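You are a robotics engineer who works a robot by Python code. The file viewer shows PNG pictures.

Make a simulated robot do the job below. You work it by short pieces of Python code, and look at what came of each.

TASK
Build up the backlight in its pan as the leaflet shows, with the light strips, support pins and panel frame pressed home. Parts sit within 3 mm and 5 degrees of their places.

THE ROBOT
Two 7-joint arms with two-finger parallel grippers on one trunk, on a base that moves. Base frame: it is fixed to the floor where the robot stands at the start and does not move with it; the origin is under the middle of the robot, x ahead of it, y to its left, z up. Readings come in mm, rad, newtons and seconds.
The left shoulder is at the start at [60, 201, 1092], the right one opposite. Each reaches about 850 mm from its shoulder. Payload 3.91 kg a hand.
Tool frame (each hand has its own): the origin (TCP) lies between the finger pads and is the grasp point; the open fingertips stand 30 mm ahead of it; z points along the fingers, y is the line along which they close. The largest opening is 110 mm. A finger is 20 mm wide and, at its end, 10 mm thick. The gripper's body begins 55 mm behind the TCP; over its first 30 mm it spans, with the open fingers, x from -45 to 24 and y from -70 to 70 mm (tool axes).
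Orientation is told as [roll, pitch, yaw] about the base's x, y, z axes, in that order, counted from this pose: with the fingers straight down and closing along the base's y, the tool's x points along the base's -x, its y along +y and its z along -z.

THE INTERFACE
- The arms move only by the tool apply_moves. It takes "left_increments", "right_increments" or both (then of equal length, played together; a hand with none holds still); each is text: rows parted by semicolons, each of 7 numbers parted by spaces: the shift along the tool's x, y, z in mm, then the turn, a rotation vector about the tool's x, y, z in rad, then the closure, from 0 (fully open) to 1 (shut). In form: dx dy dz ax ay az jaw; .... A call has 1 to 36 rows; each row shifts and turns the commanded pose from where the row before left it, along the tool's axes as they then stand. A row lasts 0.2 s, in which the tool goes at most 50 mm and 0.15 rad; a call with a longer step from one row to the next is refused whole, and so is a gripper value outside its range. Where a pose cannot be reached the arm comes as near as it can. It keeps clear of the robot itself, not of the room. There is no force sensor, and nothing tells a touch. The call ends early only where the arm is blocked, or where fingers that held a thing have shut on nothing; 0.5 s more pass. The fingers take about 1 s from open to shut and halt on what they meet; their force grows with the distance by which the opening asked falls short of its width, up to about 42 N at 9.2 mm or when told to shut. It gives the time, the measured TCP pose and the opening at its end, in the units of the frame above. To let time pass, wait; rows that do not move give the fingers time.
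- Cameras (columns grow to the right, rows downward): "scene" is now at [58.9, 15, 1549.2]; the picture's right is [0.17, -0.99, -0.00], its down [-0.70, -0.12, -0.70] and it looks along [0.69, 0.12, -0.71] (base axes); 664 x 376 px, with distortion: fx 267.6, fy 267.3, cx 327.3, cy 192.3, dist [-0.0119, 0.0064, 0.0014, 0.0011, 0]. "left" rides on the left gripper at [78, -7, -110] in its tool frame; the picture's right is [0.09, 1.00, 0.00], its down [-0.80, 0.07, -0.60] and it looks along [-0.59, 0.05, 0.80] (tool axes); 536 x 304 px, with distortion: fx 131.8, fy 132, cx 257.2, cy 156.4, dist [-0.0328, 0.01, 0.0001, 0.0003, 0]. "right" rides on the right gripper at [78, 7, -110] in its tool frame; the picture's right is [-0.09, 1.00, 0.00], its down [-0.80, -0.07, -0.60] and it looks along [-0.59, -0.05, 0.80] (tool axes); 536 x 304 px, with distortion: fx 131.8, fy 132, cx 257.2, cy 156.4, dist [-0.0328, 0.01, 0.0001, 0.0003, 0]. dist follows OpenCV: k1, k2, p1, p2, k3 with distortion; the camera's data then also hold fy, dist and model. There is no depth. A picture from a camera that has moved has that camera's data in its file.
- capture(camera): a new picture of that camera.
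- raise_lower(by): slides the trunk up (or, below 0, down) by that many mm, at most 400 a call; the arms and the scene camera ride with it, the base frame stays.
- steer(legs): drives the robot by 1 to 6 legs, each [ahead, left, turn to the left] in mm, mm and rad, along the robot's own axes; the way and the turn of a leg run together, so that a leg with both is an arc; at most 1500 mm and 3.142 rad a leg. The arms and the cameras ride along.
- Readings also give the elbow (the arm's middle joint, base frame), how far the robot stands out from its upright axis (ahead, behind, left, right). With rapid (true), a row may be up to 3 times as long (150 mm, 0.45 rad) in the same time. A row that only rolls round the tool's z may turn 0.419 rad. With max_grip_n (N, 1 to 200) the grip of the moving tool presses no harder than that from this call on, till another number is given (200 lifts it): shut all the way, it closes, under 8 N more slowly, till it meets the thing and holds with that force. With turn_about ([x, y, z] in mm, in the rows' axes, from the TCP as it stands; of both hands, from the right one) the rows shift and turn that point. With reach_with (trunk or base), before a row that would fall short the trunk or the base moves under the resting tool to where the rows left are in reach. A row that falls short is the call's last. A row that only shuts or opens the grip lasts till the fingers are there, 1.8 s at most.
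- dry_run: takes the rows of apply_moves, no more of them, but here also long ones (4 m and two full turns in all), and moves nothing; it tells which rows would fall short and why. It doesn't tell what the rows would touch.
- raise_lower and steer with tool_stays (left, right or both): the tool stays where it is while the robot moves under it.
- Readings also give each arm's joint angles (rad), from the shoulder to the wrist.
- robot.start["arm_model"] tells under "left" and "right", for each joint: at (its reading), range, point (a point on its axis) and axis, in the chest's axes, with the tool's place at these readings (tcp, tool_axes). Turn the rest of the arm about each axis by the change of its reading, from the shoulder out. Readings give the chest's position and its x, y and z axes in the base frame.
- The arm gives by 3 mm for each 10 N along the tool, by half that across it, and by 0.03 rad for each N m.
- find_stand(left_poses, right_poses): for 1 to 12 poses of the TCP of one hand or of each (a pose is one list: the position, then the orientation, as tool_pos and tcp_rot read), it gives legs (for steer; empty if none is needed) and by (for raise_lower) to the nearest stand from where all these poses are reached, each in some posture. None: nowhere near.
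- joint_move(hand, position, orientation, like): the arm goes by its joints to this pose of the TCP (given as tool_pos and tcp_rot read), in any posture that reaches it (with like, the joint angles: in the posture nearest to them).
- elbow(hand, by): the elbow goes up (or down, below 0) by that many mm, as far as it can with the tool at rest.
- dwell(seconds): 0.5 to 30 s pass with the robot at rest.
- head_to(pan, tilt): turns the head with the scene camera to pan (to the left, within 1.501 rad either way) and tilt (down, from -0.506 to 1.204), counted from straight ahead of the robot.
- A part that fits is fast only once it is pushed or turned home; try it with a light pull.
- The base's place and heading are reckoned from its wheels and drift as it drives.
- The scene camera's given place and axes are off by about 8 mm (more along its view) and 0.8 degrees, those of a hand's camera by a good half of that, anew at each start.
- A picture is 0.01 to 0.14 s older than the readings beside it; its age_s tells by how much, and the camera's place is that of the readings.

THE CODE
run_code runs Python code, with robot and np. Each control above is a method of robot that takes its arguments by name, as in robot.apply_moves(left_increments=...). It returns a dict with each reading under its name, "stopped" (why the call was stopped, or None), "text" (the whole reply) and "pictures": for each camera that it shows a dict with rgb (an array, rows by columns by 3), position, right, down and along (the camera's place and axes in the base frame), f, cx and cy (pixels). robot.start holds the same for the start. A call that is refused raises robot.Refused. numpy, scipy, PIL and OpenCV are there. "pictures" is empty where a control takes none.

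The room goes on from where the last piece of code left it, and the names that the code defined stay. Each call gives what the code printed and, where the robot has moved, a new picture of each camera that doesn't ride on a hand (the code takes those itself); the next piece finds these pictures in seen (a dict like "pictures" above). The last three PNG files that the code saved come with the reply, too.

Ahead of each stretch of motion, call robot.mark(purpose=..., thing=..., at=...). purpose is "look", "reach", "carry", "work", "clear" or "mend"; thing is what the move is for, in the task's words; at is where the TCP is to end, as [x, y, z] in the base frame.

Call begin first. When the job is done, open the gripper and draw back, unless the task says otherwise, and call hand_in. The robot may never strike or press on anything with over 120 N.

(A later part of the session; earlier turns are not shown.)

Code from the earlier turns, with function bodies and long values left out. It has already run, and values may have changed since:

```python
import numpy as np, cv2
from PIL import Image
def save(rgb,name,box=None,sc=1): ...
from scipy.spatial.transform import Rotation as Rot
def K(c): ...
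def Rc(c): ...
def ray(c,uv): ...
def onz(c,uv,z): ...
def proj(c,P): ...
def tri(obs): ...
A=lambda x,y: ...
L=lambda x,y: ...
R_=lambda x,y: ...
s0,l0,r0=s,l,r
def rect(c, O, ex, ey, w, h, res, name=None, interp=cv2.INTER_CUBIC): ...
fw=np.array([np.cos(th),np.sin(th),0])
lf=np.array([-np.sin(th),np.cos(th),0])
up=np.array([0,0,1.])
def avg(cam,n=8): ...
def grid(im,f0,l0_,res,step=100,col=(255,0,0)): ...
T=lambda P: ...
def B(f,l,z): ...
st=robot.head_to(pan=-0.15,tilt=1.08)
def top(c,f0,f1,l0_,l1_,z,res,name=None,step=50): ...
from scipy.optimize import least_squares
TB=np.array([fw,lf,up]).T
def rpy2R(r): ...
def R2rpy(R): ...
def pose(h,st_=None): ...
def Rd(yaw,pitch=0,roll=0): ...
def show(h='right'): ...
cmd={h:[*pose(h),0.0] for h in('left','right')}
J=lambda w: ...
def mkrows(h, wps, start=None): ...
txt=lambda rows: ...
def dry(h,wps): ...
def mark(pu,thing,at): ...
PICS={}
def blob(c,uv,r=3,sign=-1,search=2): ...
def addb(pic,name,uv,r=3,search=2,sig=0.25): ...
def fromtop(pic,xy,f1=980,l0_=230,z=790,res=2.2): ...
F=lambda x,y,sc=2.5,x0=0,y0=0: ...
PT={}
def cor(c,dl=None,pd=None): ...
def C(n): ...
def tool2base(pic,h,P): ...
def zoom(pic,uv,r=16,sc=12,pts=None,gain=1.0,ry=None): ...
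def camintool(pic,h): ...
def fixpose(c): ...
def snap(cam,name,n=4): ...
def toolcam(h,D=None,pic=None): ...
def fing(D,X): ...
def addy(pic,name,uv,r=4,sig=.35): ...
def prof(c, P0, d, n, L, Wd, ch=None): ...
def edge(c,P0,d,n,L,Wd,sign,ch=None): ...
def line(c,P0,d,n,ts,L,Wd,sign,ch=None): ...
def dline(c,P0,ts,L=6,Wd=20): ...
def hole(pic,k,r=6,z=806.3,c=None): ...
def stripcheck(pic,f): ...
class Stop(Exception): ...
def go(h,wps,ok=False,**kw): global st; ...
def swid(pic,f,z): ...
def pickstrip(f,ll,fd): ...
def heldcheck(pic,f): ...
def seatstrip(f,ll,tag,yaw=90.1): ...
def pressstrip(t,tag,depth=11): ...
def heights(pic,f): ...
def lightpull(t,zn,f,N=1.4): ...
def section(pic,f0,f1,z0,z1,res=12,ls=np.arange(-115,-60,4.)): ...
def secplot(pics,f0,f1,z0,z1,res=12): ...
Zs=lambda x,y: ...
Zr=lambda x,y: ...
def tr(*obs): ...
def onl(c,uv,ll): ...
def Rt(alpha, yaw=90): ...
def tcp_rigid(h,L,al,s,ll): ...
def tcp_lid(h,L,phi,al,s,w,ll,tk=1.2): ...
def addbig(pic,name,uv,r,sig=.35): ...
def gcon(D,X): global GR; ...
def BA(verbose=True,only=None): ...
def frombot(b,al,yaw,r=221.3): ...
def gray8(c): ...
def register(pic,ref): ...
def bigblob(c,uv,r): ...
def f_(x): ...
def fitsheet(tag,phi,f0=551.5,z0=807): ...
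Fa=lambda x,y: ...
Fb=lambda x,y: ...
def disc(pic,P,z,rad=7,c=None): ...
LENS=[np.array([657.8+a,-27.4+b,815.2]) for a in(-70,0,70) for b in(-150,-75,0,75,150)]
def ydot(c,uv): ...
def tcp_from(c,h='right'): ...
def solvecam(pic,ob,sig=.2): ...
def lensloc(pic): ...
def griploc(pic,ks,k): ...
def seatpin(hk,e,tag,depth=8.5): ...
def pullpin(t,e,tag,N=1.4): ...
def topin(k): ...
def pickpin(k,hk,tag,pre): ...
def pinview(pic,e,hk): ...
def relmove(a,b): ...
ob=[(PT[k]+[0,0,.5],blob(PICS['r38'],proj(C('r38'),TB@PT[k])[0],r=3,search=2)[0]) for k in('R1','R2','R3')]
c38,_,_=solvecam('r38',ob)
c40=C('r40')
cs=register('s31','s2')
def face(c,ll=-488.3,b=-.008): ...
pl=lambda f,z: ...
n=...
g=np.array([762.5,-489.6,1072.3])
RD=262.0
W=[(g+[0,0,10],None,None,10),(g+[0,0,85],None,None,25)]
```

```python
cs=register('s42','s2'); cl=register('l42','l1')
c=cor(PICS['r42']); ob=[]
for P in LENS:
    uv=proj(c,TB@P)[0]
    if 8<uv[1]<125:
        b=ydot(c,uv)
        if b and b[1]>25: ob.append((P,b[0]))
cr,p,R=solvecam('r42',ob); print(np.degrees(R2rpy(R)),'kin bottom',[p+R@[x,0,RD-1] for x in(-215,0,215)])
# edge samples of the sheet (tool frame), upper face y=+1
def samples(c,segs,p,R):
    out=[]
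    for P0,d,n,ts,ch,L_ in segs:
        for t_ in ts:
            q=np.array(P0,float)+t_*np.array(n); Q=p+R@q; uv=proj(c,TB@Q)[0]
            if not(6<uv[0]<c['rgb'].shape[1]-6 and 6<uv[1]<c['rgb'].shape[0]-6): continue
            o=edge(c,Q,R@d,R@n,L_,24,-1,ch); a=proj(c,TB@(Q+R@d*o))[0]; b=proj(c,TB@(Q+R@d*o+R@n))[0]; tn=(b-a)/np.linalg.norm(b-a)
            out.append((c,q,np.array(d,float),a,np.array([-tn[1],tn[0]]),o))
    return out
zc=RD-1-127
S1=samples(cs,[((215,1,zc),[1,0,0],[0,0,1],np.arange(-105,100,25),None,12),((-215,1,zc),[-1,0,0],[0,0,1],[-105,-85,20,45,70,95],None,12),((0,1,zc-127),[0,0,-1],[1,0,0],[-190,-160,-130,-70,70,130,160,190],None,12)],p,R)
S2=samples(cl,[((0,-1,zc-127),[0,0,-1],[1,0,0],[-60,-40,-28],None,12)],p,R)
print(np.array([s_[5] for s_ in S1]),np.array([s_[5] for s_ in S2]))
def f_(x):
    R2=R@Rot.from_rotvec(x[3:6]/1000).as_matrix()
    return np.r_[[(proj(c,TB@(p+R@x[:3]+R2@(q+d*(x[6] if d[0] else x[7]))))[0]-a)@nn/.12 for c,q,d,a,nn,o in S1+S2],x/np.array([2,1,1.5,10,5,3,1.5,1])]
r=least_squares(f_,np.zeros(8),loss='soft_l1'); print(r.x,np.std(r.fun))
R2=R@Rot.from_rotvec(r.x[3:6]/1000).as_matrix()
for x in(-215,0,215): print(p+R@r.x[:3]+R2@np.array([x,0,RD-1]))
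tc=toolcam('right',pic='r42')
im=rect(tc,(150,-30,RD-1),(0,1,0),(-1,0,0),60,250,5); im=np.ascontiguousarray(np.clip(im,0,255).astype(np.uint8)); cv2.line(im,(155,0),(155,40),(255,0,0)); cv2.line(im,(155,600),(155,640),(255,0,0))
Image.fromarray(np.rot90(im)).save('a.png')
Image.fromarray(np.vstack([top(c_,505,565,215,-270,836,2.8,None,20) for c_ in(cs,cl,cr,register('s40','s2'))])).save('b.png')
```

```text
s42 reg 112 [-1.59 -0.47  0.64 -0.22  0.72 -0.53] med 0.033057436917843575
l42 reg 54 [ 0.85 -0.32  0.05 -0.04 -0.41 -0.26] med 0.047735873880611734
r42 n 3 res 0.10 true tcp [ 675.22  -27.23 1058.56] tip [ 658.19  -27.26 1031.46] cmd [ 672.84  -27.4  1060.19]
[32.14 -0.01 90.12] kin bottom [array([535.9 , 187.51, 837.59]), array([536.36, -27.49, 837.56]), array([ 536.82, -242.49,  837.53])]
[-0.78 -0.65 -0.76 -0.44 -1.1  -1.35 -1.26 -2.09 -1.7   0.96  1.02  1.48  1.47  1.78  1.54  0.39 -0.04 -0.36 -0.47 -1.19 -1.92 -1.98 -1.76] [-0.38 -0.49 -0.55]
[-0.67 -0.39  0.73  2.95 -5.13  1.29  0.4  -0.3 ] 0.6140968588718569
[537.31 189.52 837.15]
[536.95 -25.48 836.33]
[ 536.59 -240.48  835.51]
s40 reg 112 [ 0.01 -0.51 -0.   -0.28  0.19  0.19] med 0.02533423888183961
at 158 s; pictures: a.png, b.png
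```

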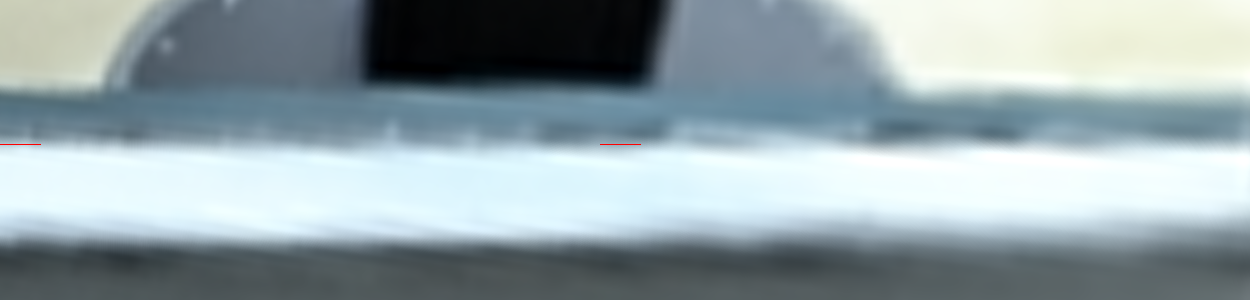

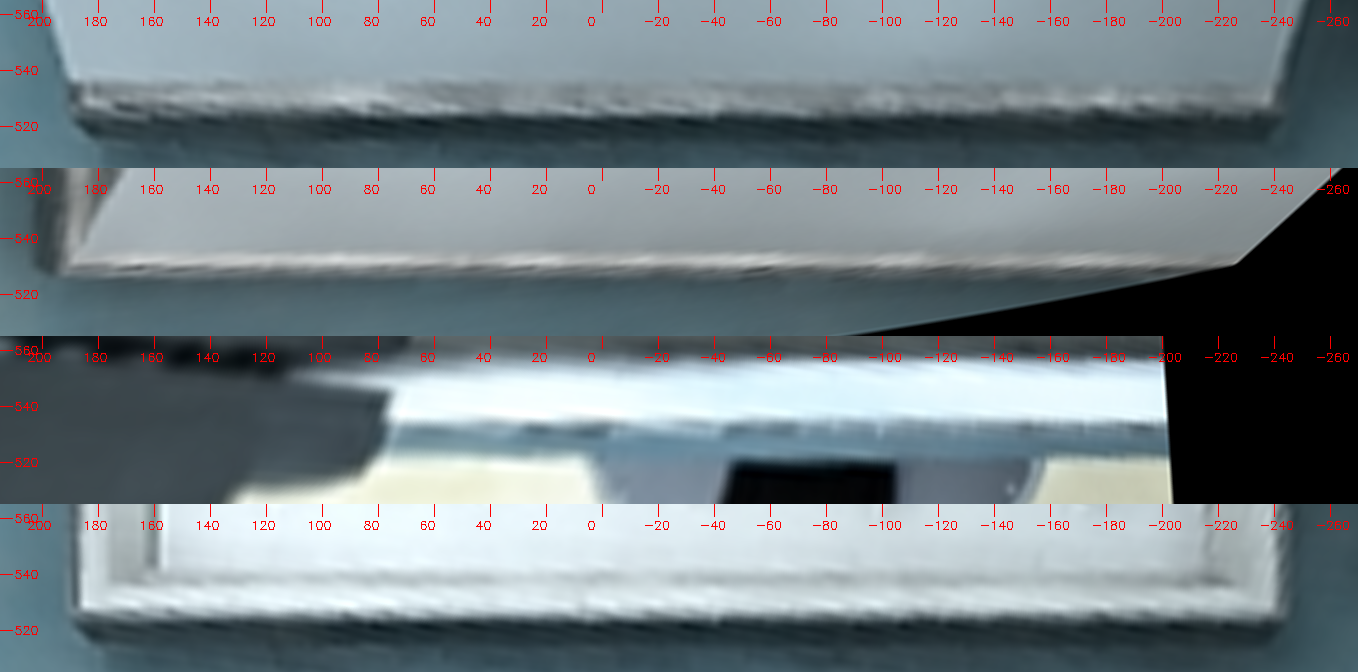

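```python
Xs=r.x[:3].copy(); Rs=Rot.from_rotvec(r.x[3:6]/1000).as_matrix()
cmd['right'][0]=p; cmd['right'][1]=R
def tool_for(b):
    R_s=Rt(58); R_t=R_s@Rs.T; return np.array(b,float)-R_s[:,2]*(RD-1)-R_t@Xs,R_t
W=[(*tool_for(b),None,6) for b in[(533.5,-27.3,834),(532.6,-27.3,830.2),(531,-27.3,828.8)]]
go('right',W)
snap('right','r43'); snap('scene','s43'); snap('left','l43')
cs=register('s43','s2'); cl=register('l43','l1')
p,R=cmd['right'][0]+cmd['right'][1]@Xs,cmd['right'][1]@Rs
S1=samples(cs,[((215,1,zc),[1,0,0],[0,0,1],np.arange(-105,100,25),None,12),((-215,1,zc),[-1,0,0],[0,0,1],[-105,-85,20,45,70,95],None,12),((0,1,zc-127),[0,0,-1],[1,0,0],[-190,-160,-130,-70,70,130,160,190],None,12)],p,R)
S2=samples(cl,[((0,-1,zc-127),[0,0,-1],[1,0,0],[-60,-40,-28],None,12)],p,R)
print(np.array([s_[5] for s_ in S1]),np.array([s_[5] for s_ in S2]))
r=least_squares(f_,np.zeros(8),loss='soft_l1'); print(r.x,np.std(r.fun))
R2=R@Rot.from_rotvec(r.x[3:6]/1000).as_matrix()
for x in(-215,0,215): print(p+R@r.x[:3]+R2@np.array([x,0,RD-1]))
Image.fromarray(np.vstack([top(c_,505,565,215,-270,830,2.8,None,20) for c_ in(cs,register('s40','s2'),cl,register('l40','l1'))])).save('b.png')
```

```text
right pos [ 666.65  -27.94 1053.1 ] rpy [32.09  0.34 90.13] w 1.4 err [-2.72  0.03  2.13] [-0.13 -0.08 -0.09] t 159.2
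s43 reg 112 [-1.48 -0.43  0.6  -0.18  0.69 -0.44] med 0.034266444673660974
l43 reg 55 [ 0.84 -0.2   0.05  0.27 -0.46 -0.29] med 0.045585293185695264
[ 0.31  0.08  0.44  0.49  0.23  0.66 -0.32  0.27 -0.46  0.79  0.88  0.77  0.63  0.59  0.58  0.37 -0.18 -0.07  0.03  0.1  -0.22 -0.36 -0.15] [0.44 0.22 0.29]
[-0.26 -0.73  0.23  4.04 -0.53  0.83  0.94 -0.1 ] 0.6281210308899818
[532.61 188.1  827.67]
[532.4  -26.9  827.66]
[ 532.19 -241.9   827.66]
s40 reg 112 [ 0.01 -0.51 -0.   -0.28  0.19  0.19] med 0.02533423888183961
l40 reg 58 [-0.02 -0.61 -0.73 -1.44 -0.04  0.02] med 0.05694881825530729
at 159 s; pictures: scene, b.png
```

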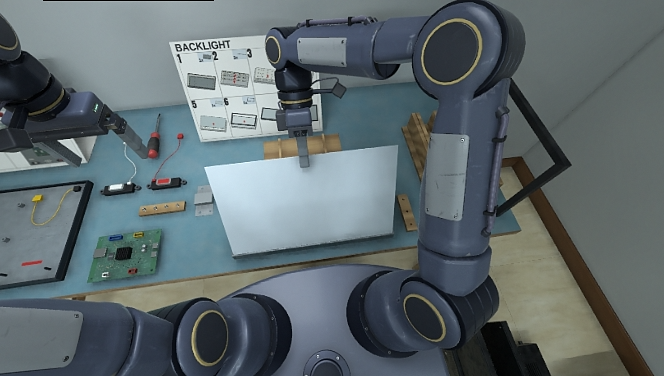

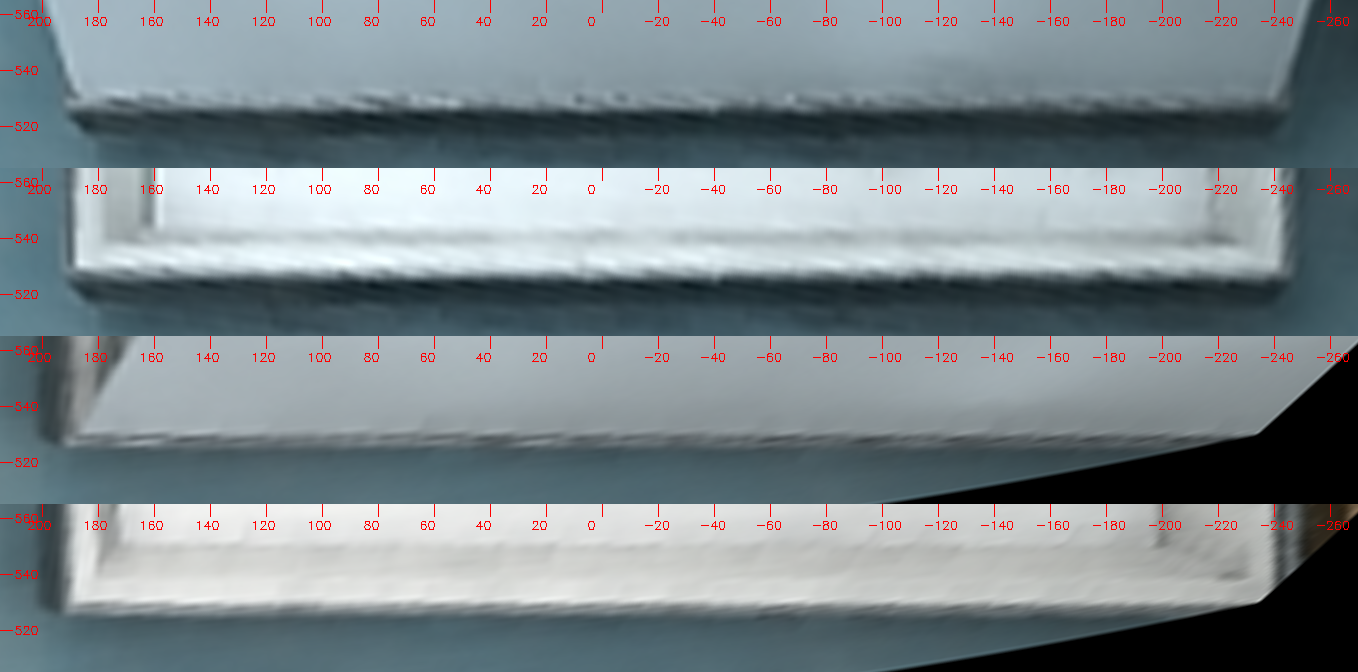

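```python
hg=(530.5,828.3); ll=cmd['right'][0][1]
mark('carry','diffuser plate',tcp_lid(hg,254,2.6,58,0,24,ll))
W=[(cmd['right'][0],None,J(24),5)]+[(tcp_lid(hg,254,ph,58,s_,24,ll),Rt(58),None,30) for ph,s_ in[(52,21.2),(47,20),(42,18.8),(37,17.6),(32,16.4),(27,15.2),(22,14),(17,12.7),(13,11.5),(10,10.5),(8,9.8)]]
go('right',W)
snap('right','r44'); snap('scene','s44'); snap('left','l44')
cs=register('s44','s2'); cl=register('l44','l1')
save(PICS['r44']['rgb'][::-1,::-1],'a.png',None,2.5);save(PICS['l44']['rgb'][::-1,::-1],'c.png',(300,100,536,304),5)
a=np.radians(7.5); u=np.array([np.cos(a),0,np.sin(a)]); h0=np.array([529.5,-27.4,830])
Image.fromarray(grid(rect(cs,TB@(h0+u*275+[0,240,0]),-lf,-TB@u,480,295,2.8),275,240,2.8,20)).save('b.png')
for d_ in(40,100,160,220):
    print(d_,edge(cs,h0+u*d_+[0,215,0],(0,1,0),u,12,40,-1),edge(cs,h0+u*d_-[0,215,0],(0,-1,0),u,12,40,-1))
```

```text
right pos [781.53 -28.67 887.  ] rpy [32.14 -0.17 90.01] w 24.5 err [-1.03 -0.7  -0.14] [0.17 0.14 0.01] t 162.4
s44 reg 112 [-1.63 -0.87  1.04 -0.39  0.69 -0.63] med 0.03598450359373828
l44 reg 58 [ 0.87 -0.1   0.06  0.18 -0.5  -0.35] med 0.05285823344270568
40 -1.7488900920617756 0.7094413733629261
100 -0.5623959250848322 0.20654163308967022
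160 -0.5310961848831758 0.1592201354850389
220 -0.020112713171728785 -1.797044123112803
at 162 s; pictures: scene, a.png, c.png, b.png
```

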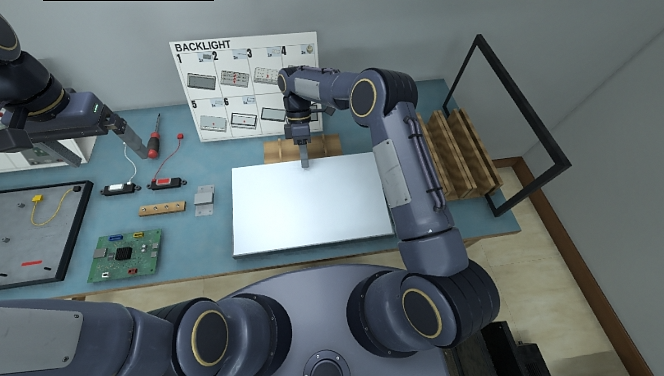

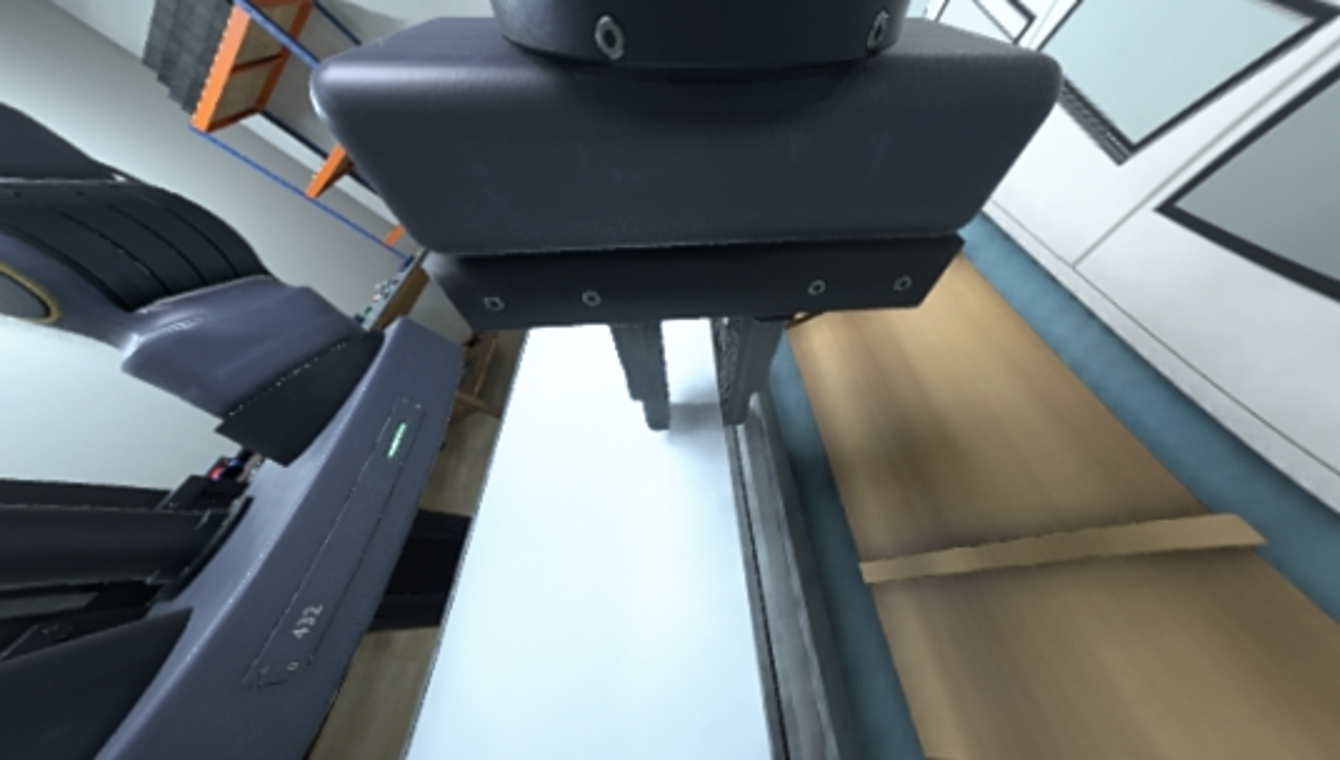

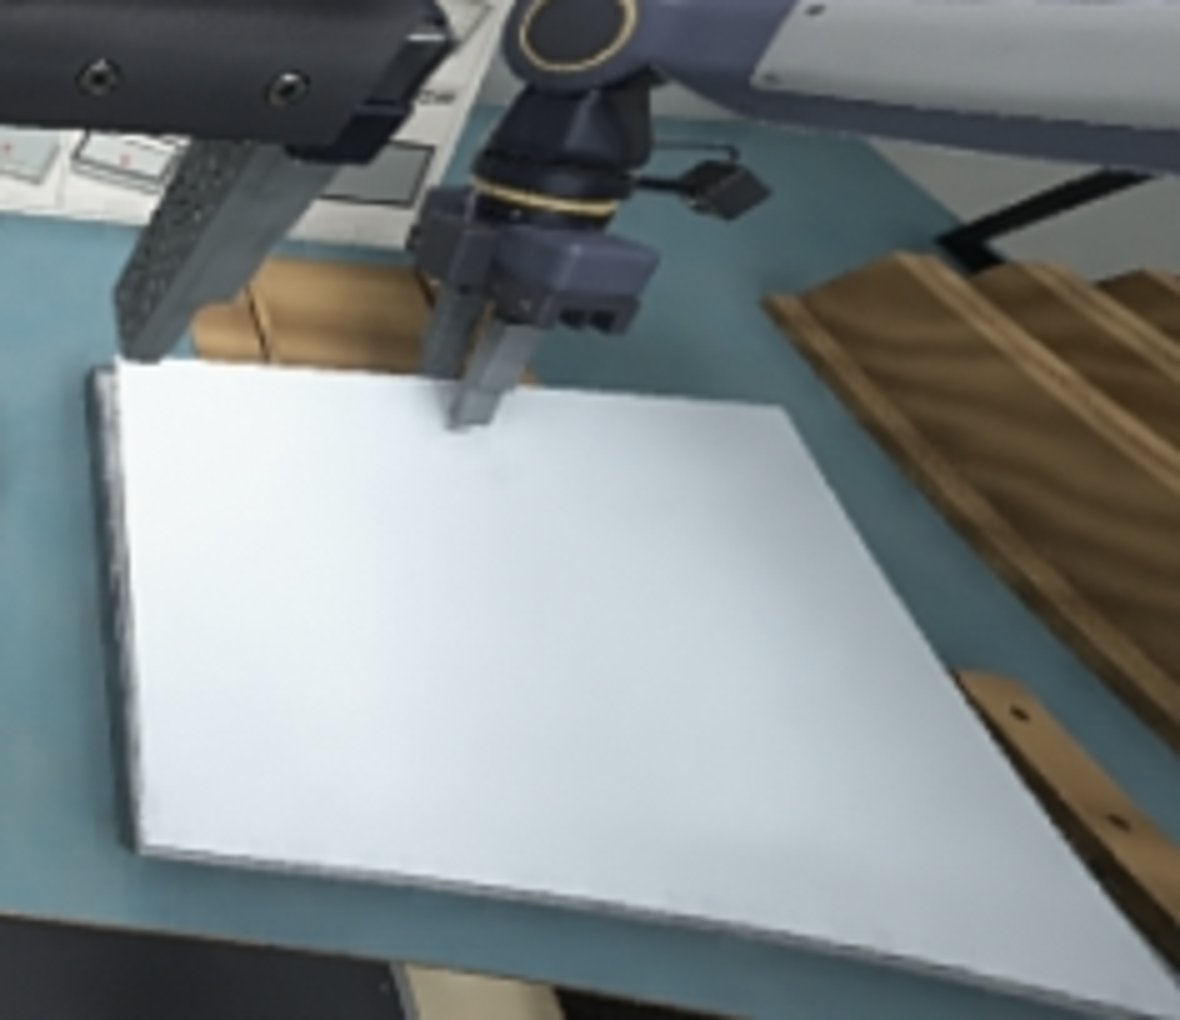

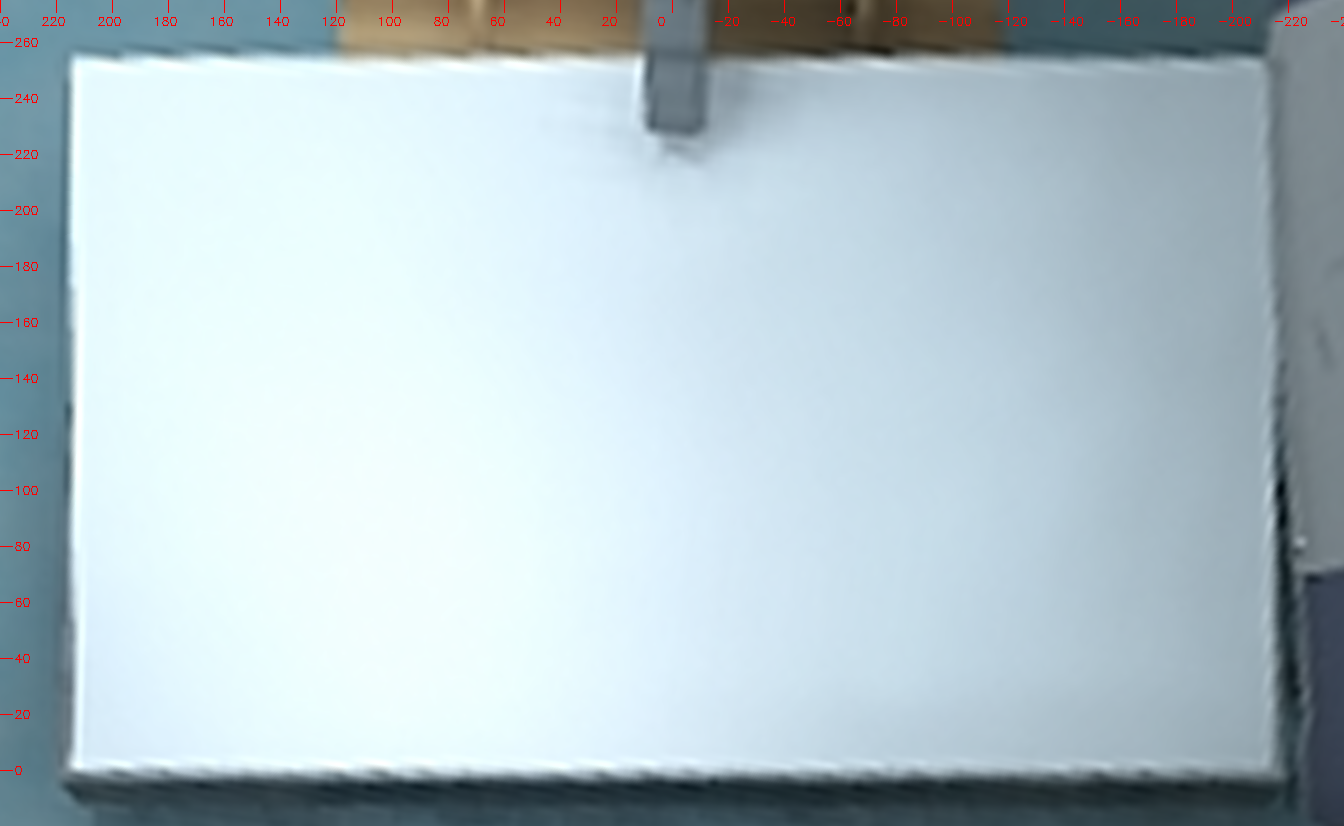

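```python
W=[(tcp_lid(hg,254,ph,58,s_,24,ll),None,None,30) for ph,s_ in[(6,8.2),(4.7,6.2),(3.8,4),(3.1,1),(2.7,-3),(2.7,-10)]]
go('right',W)
snap('right','r45'); snap('scene','s45'); snap('left','l45')
cs=register('s45','s2'); cl=register('l45','l1')
save(PICS['r45']['rgb'][::-1,::-1],'a.png',None,2.5);top(cs,505,810,215,-270,830,2.8,'b.png',20);top(cl,505,810,215,-270,830,2.8,'c.png',20);
```

```text
right pos [793.16 -28.78 883.  ] rpy [32.14 -0.17 90.01] w 24.3 err [-2.08 -0.82  2.45] [0.17 0.14 0.01] t 164.1
s45 reg 112 [-1.76 -0.86  0.73 -0.45  0.86 -0.69] med 0.036034740777196816
l45 reg 58 [ 0.99 -0.16  0.09  0.44 -0.49 -0.46] med 0.05059392632097116
at 164 s; pictures: scene, a.png, b.png, c.png
```

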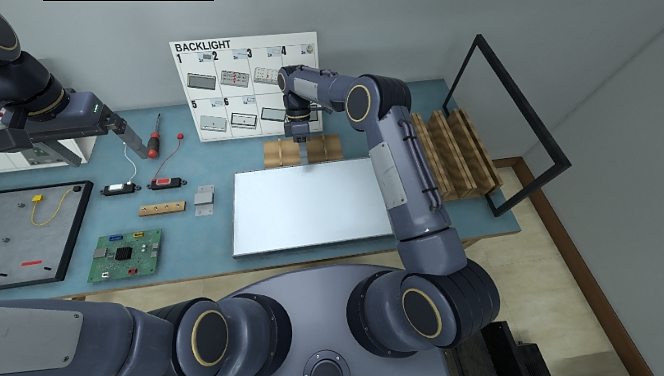

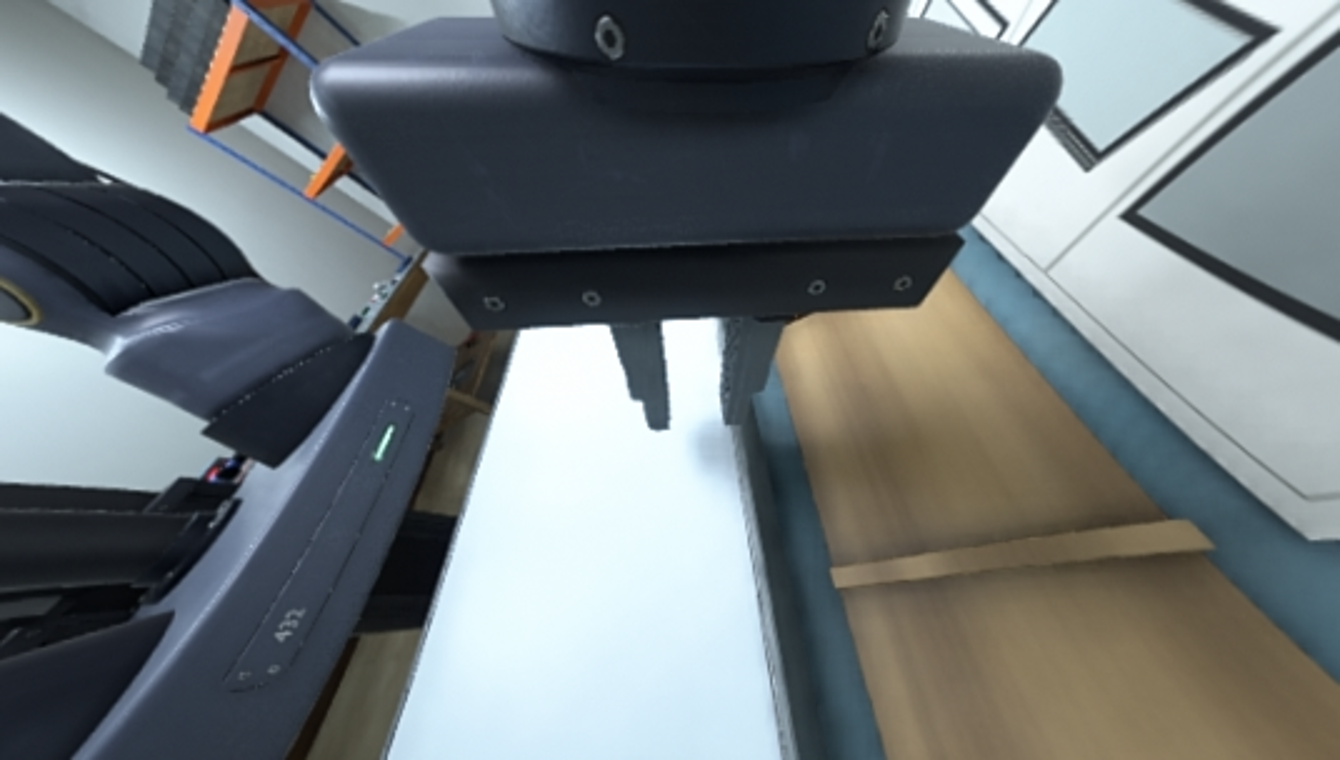

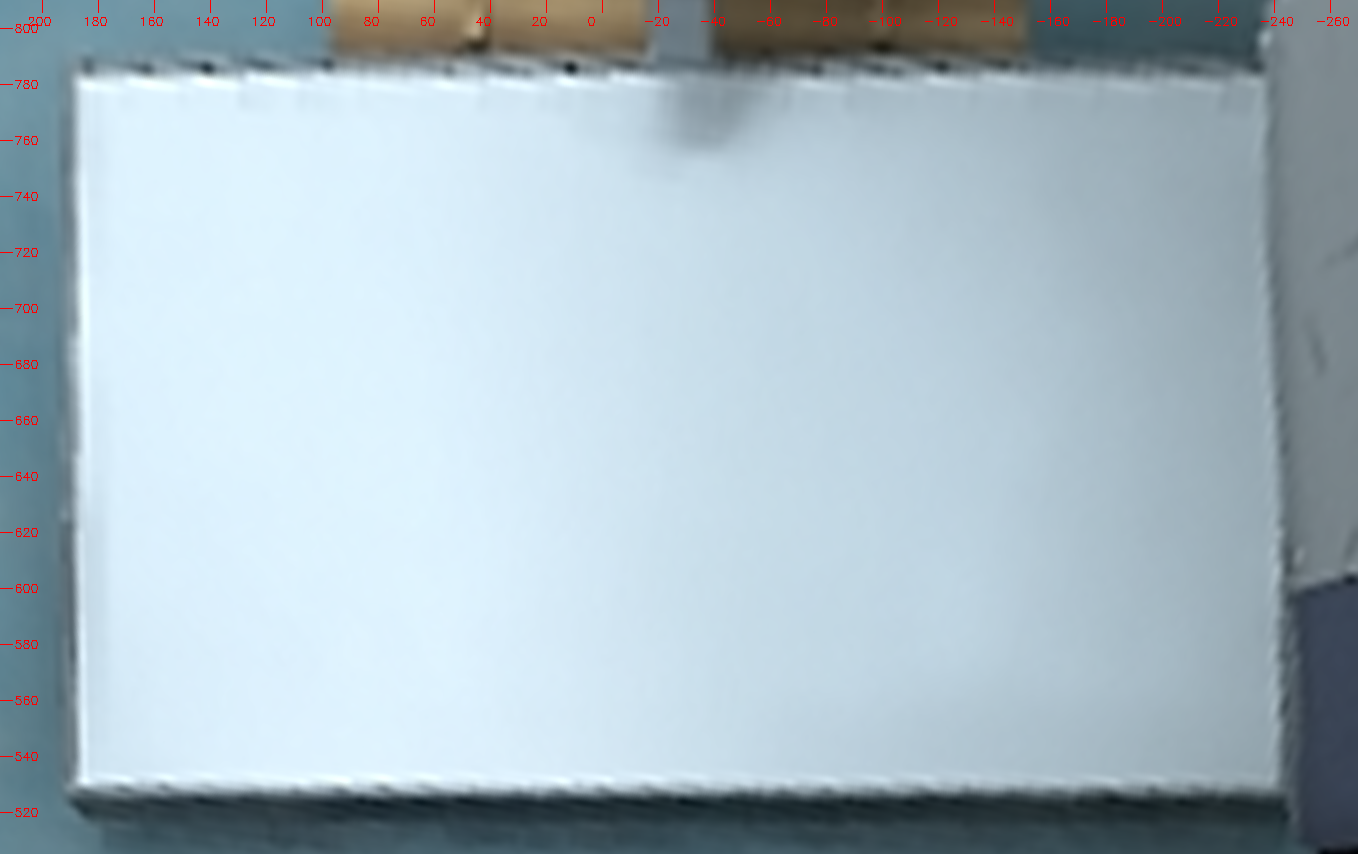

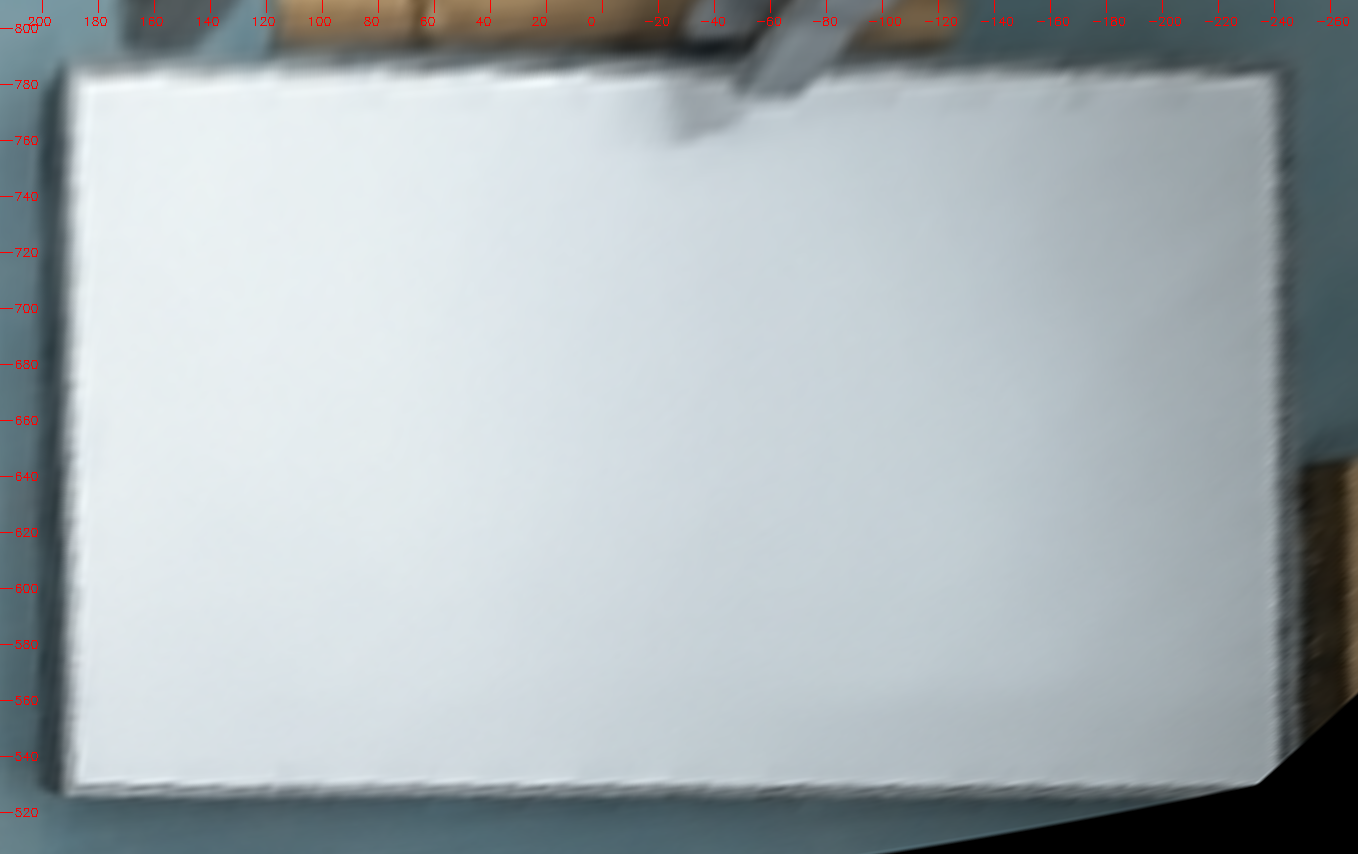

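```python
def enh(pic,box,sc,flip=True,lo=10,hi=90):
    a=PICS[pic]['rgb']; a=a[::-1,::-1] if flip else a
    a=np.clip((a-lo)/(hi-lo),0,1)*255; im=Image.fromarray(a.astype(np.uint8)).crop(box); return np.array(im.resize((im.width*sc,im.height*sc),Image.BICUBIC))
Image.fromarray(np.hstack([enh('r39',(390,85,536,304),4),enh('r24',(440,85,536,304),4),enh('r40',(280,85,400,304),4)])).save('a.png')
Image.fromarray(enh('s45',(430,25,580,225),6,False,5,80)).save('b.png')
PICS['s0']=s0; Image.fromarray(np.hstack([enh('s0',(350,75,450,215),6,False,5,90),enh('r1',(310,140,420,280),6)])).save('c.png')
```

```text
at 164 s; pictures: a.png, b.png, c.png
```

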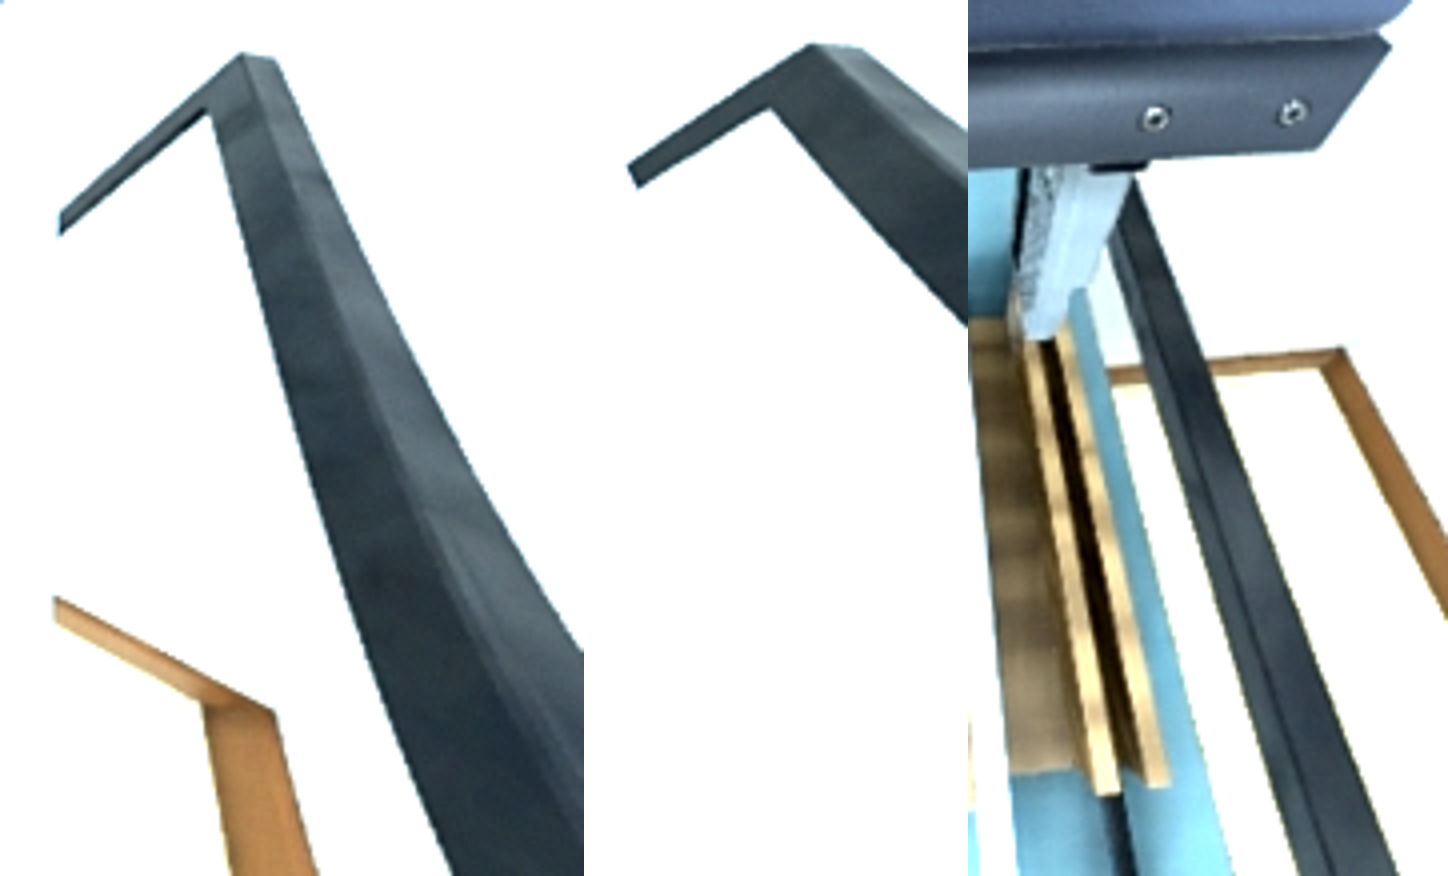

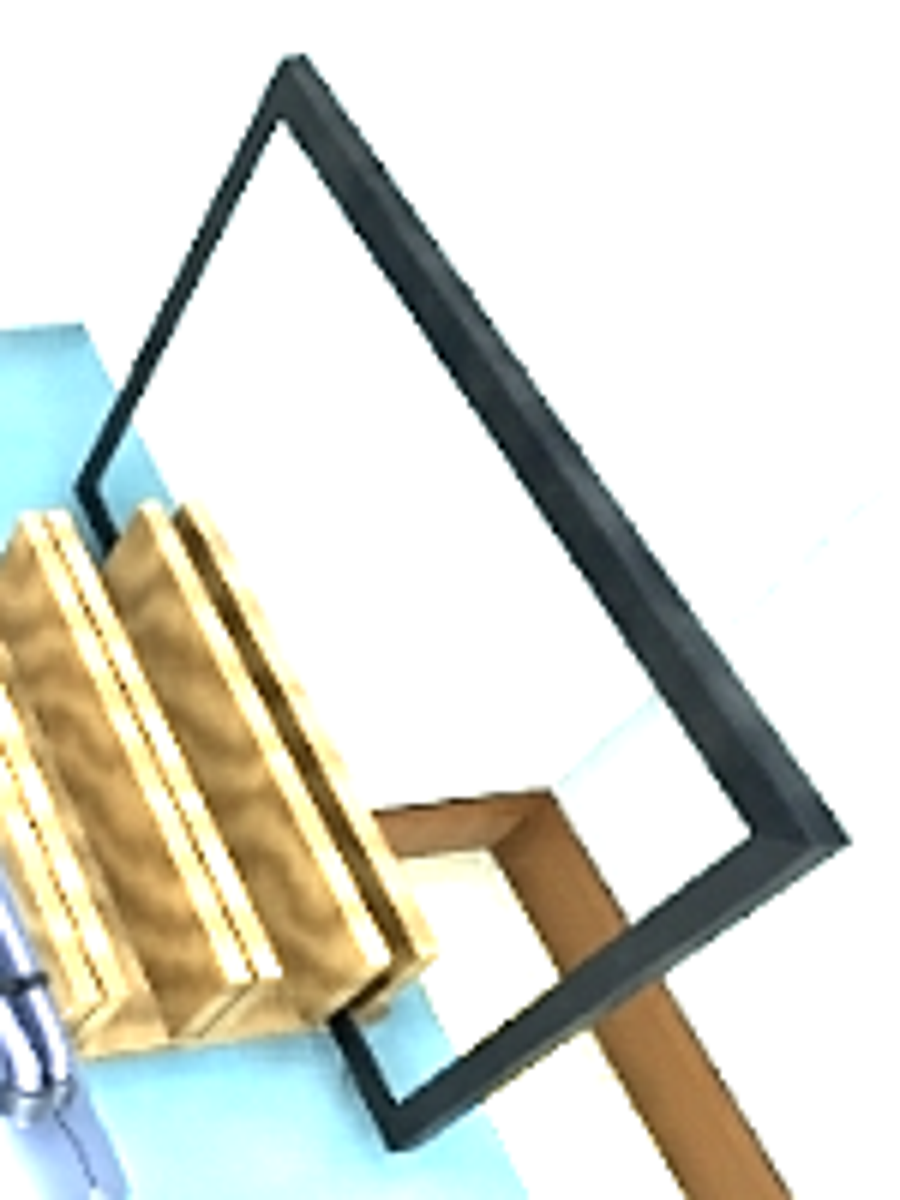

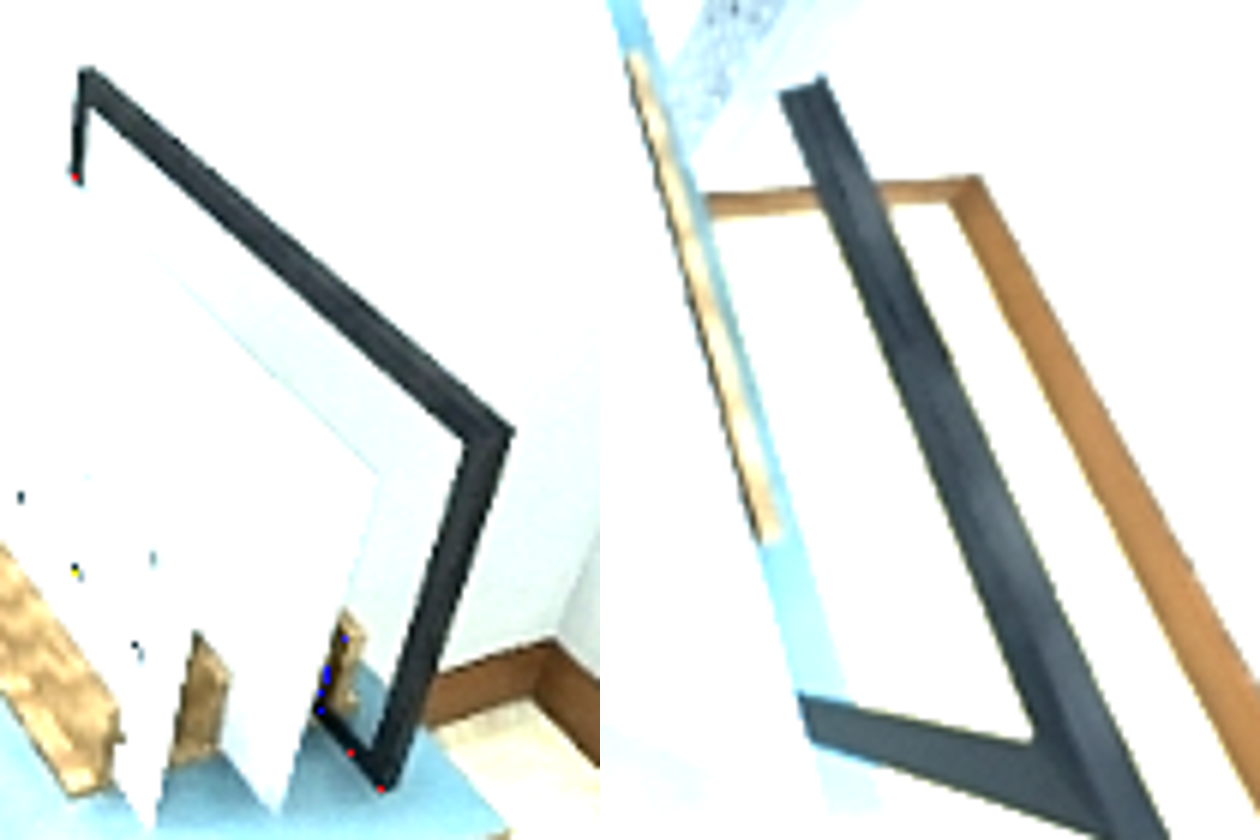

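```python
cs=register('s45','s2')
cams={'s45':cs,'r39':C('r39'),'r24':C('r24'),'r40':C('r40'),'r25':C('r25'),'r1':C('r1'),'r27':C('r27'),'r41':C('r41')}
def line_edge(P0,ax,use,sg,L=12):
    P0=np.array(P0,float); ax=np.array(ax,float); A_=[];b=[]
    for nm,t_ in use:
        c=cams[nm]; Q=P0+ax*t_; v=Q-TB.T@c['position']; d=np.cross(ax,v); d/=np.linalg.norm(d)
        o=edge(c,Q,d,ax,L,30,sg); A_.append(d); b.append(o)
    A_=np.array(A_); b=np.array(b); x=np.linalg.lstsq(A_,b,rcond=1e-3)[0]; print(P0+x,'res',b-A_@x); return P0+x
use=[('s45',0),('r39',20),('r24',110),('r40',-20),('r25',-20),('r1',-60),('r27',-20),('r41',-30)]
line_edge((762,-563,1080.5),(1,0,0),use,-1); line_edge((762,-550,1062),(1,0,0),use,1)
for nm,P,d,n,sg in[('near outer (back)',(540,-562,1000),(1,0,0),up,-1),('near inner',(558,-550,1000),(1,0,0),up,1),('far inner',(967,-552,1020),(1,0,0),up,-1),('far outer',(985,-550,1020),(1,0,0),up,1),('bottom outer',(580,-550,810),up,(1,0,0),-1),('bottom inner',(580,-552,828),up,(1,0,0),1)]:
    print(nm,P,[(k,round(float(edge(cams[k],P,d,n,14,16,sg)),1)) for k in(['s45','r1'] if nm[0]=='n' else ['s45','r39'] if nm[0]=='f' else ['s45'])])
Rg=Rot.from_euler('x',-90,degrees=True).as_matrix()@Rd(0); print(Rg)
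def Rf(tilt,yaw): return Rot.from_euler('z',yaw,degrees=True).as_matrix()@Rot.from_euler('x',-tilt,degrees=True).as_matrix()@Rd(0)
dry('right',[((770,-150,950),Rt(80,85),J(40),100,.3),((755,-340,1030),Rf(35,40),None,100,.3),((762,-470,1071),Rg,None,100,.3),((762,-523,1071),None,None,100),((762,-523,1155),None,None,100),((770,-330,1120),Rf(60,30),None,100,.3),((784,-28,900),Rf(0,90),None,100,.3),((784,-28,860),None,None,100)])
```

```text
s45 reg 112 [-1.76 -0.86  0.73 -0.45  0.86 -0.69] med 0.036034740777196816
[nan nan nan] res [nan nan nan nan nan nan nan nan]
[ 762.   -549.56 1062.62] res [-0.87 -0.41 -0.2  -0.59 -1.75  0.19  4.78 -1.24]
near outer (back) (540, -562, 1000) [('s45', -1.9), ('r1', -3.8)]
near inner (558, -550, 1000) [('s45', -2.2), ('r1', -0.4)]
far inner (967, -552, 1020) [('s45', 0.3), ('r39', -5.2)]
far outer (985, -550, 1020) [('s45', -1.0), ('r39', -4.0)]
bottom outer (580, -550, 810) [('s45', 1.6)]
bottom inner (580, -552, 828) [('s45', 5.8)]
[[-1.  0.  0.]
 [ 0.  0. -1.]
 [ 0. -1. -0.]]
21 every row is in reach
at 164 s; pictures: scene
```

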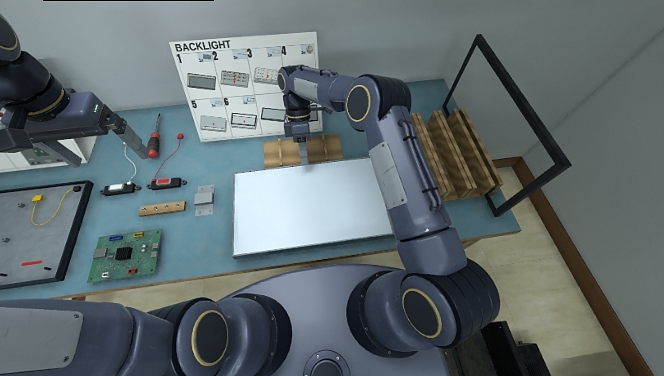

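```python
cmd['right'][0]+=np.array([-1.3,-.6,.8])
mark('reach','panel frame',(762,-521,1071))
go('right',[((795,-45,900),Rt(62),J(40),45),((765,-175,935),Rt(88,78),None,45,.14)])
snap('right','r46')
go('right',[((758,-290,1000),Rf(30,42),None,45,.14),((760,-410,1058),Rf(72,10),None,45,.14)])
snap('right','r47')
go('right',[((762,-460,1070),Rf(87,1),None,45,.14),((762,-490,1071.5),Rg,None,30)])
snap('right','r48'); snap('scene','s48'); snap('left','l48')
Image.fromarray(np.hstack([top(C('r46'),510,805,-120,-270,830,4,None,10),top(c38,510,805,-120,-270,830,4,None,10)])).save('a.png')
save(PICS['r47']['rgb'][::-1,::-1],'b.png',None,2.5);save(PICS['r48']['rgb'][::-1,::-1],'c.png',None,2.5)
```

```text
right pos [ 763.57 -175.6   935.7 ] rpy [ 1.83  0.17 77.98] w 40.2 err [-1.43 -0.6   0.7 ] [-0.2  -0.13 -0.02] t 165.6
right pos [ 758.32 -409.12 1058.2 ] rpy [-72.19  -0.29   9.91] w 40.2 err [-1.68  0.88  0.2 ] [-0.14 -0.32 -0.09] t 168.7
right pos [ 760.95 -488.65 1071.8 ] rpy [-89.9    0.17  -0.29] w 40.2 err [-1.05  1.35  0.3 ] [ 0.1   0.17 -0.29] t 170.1
at 170 s; pictures: scene, a.png, b.png, c.png
```

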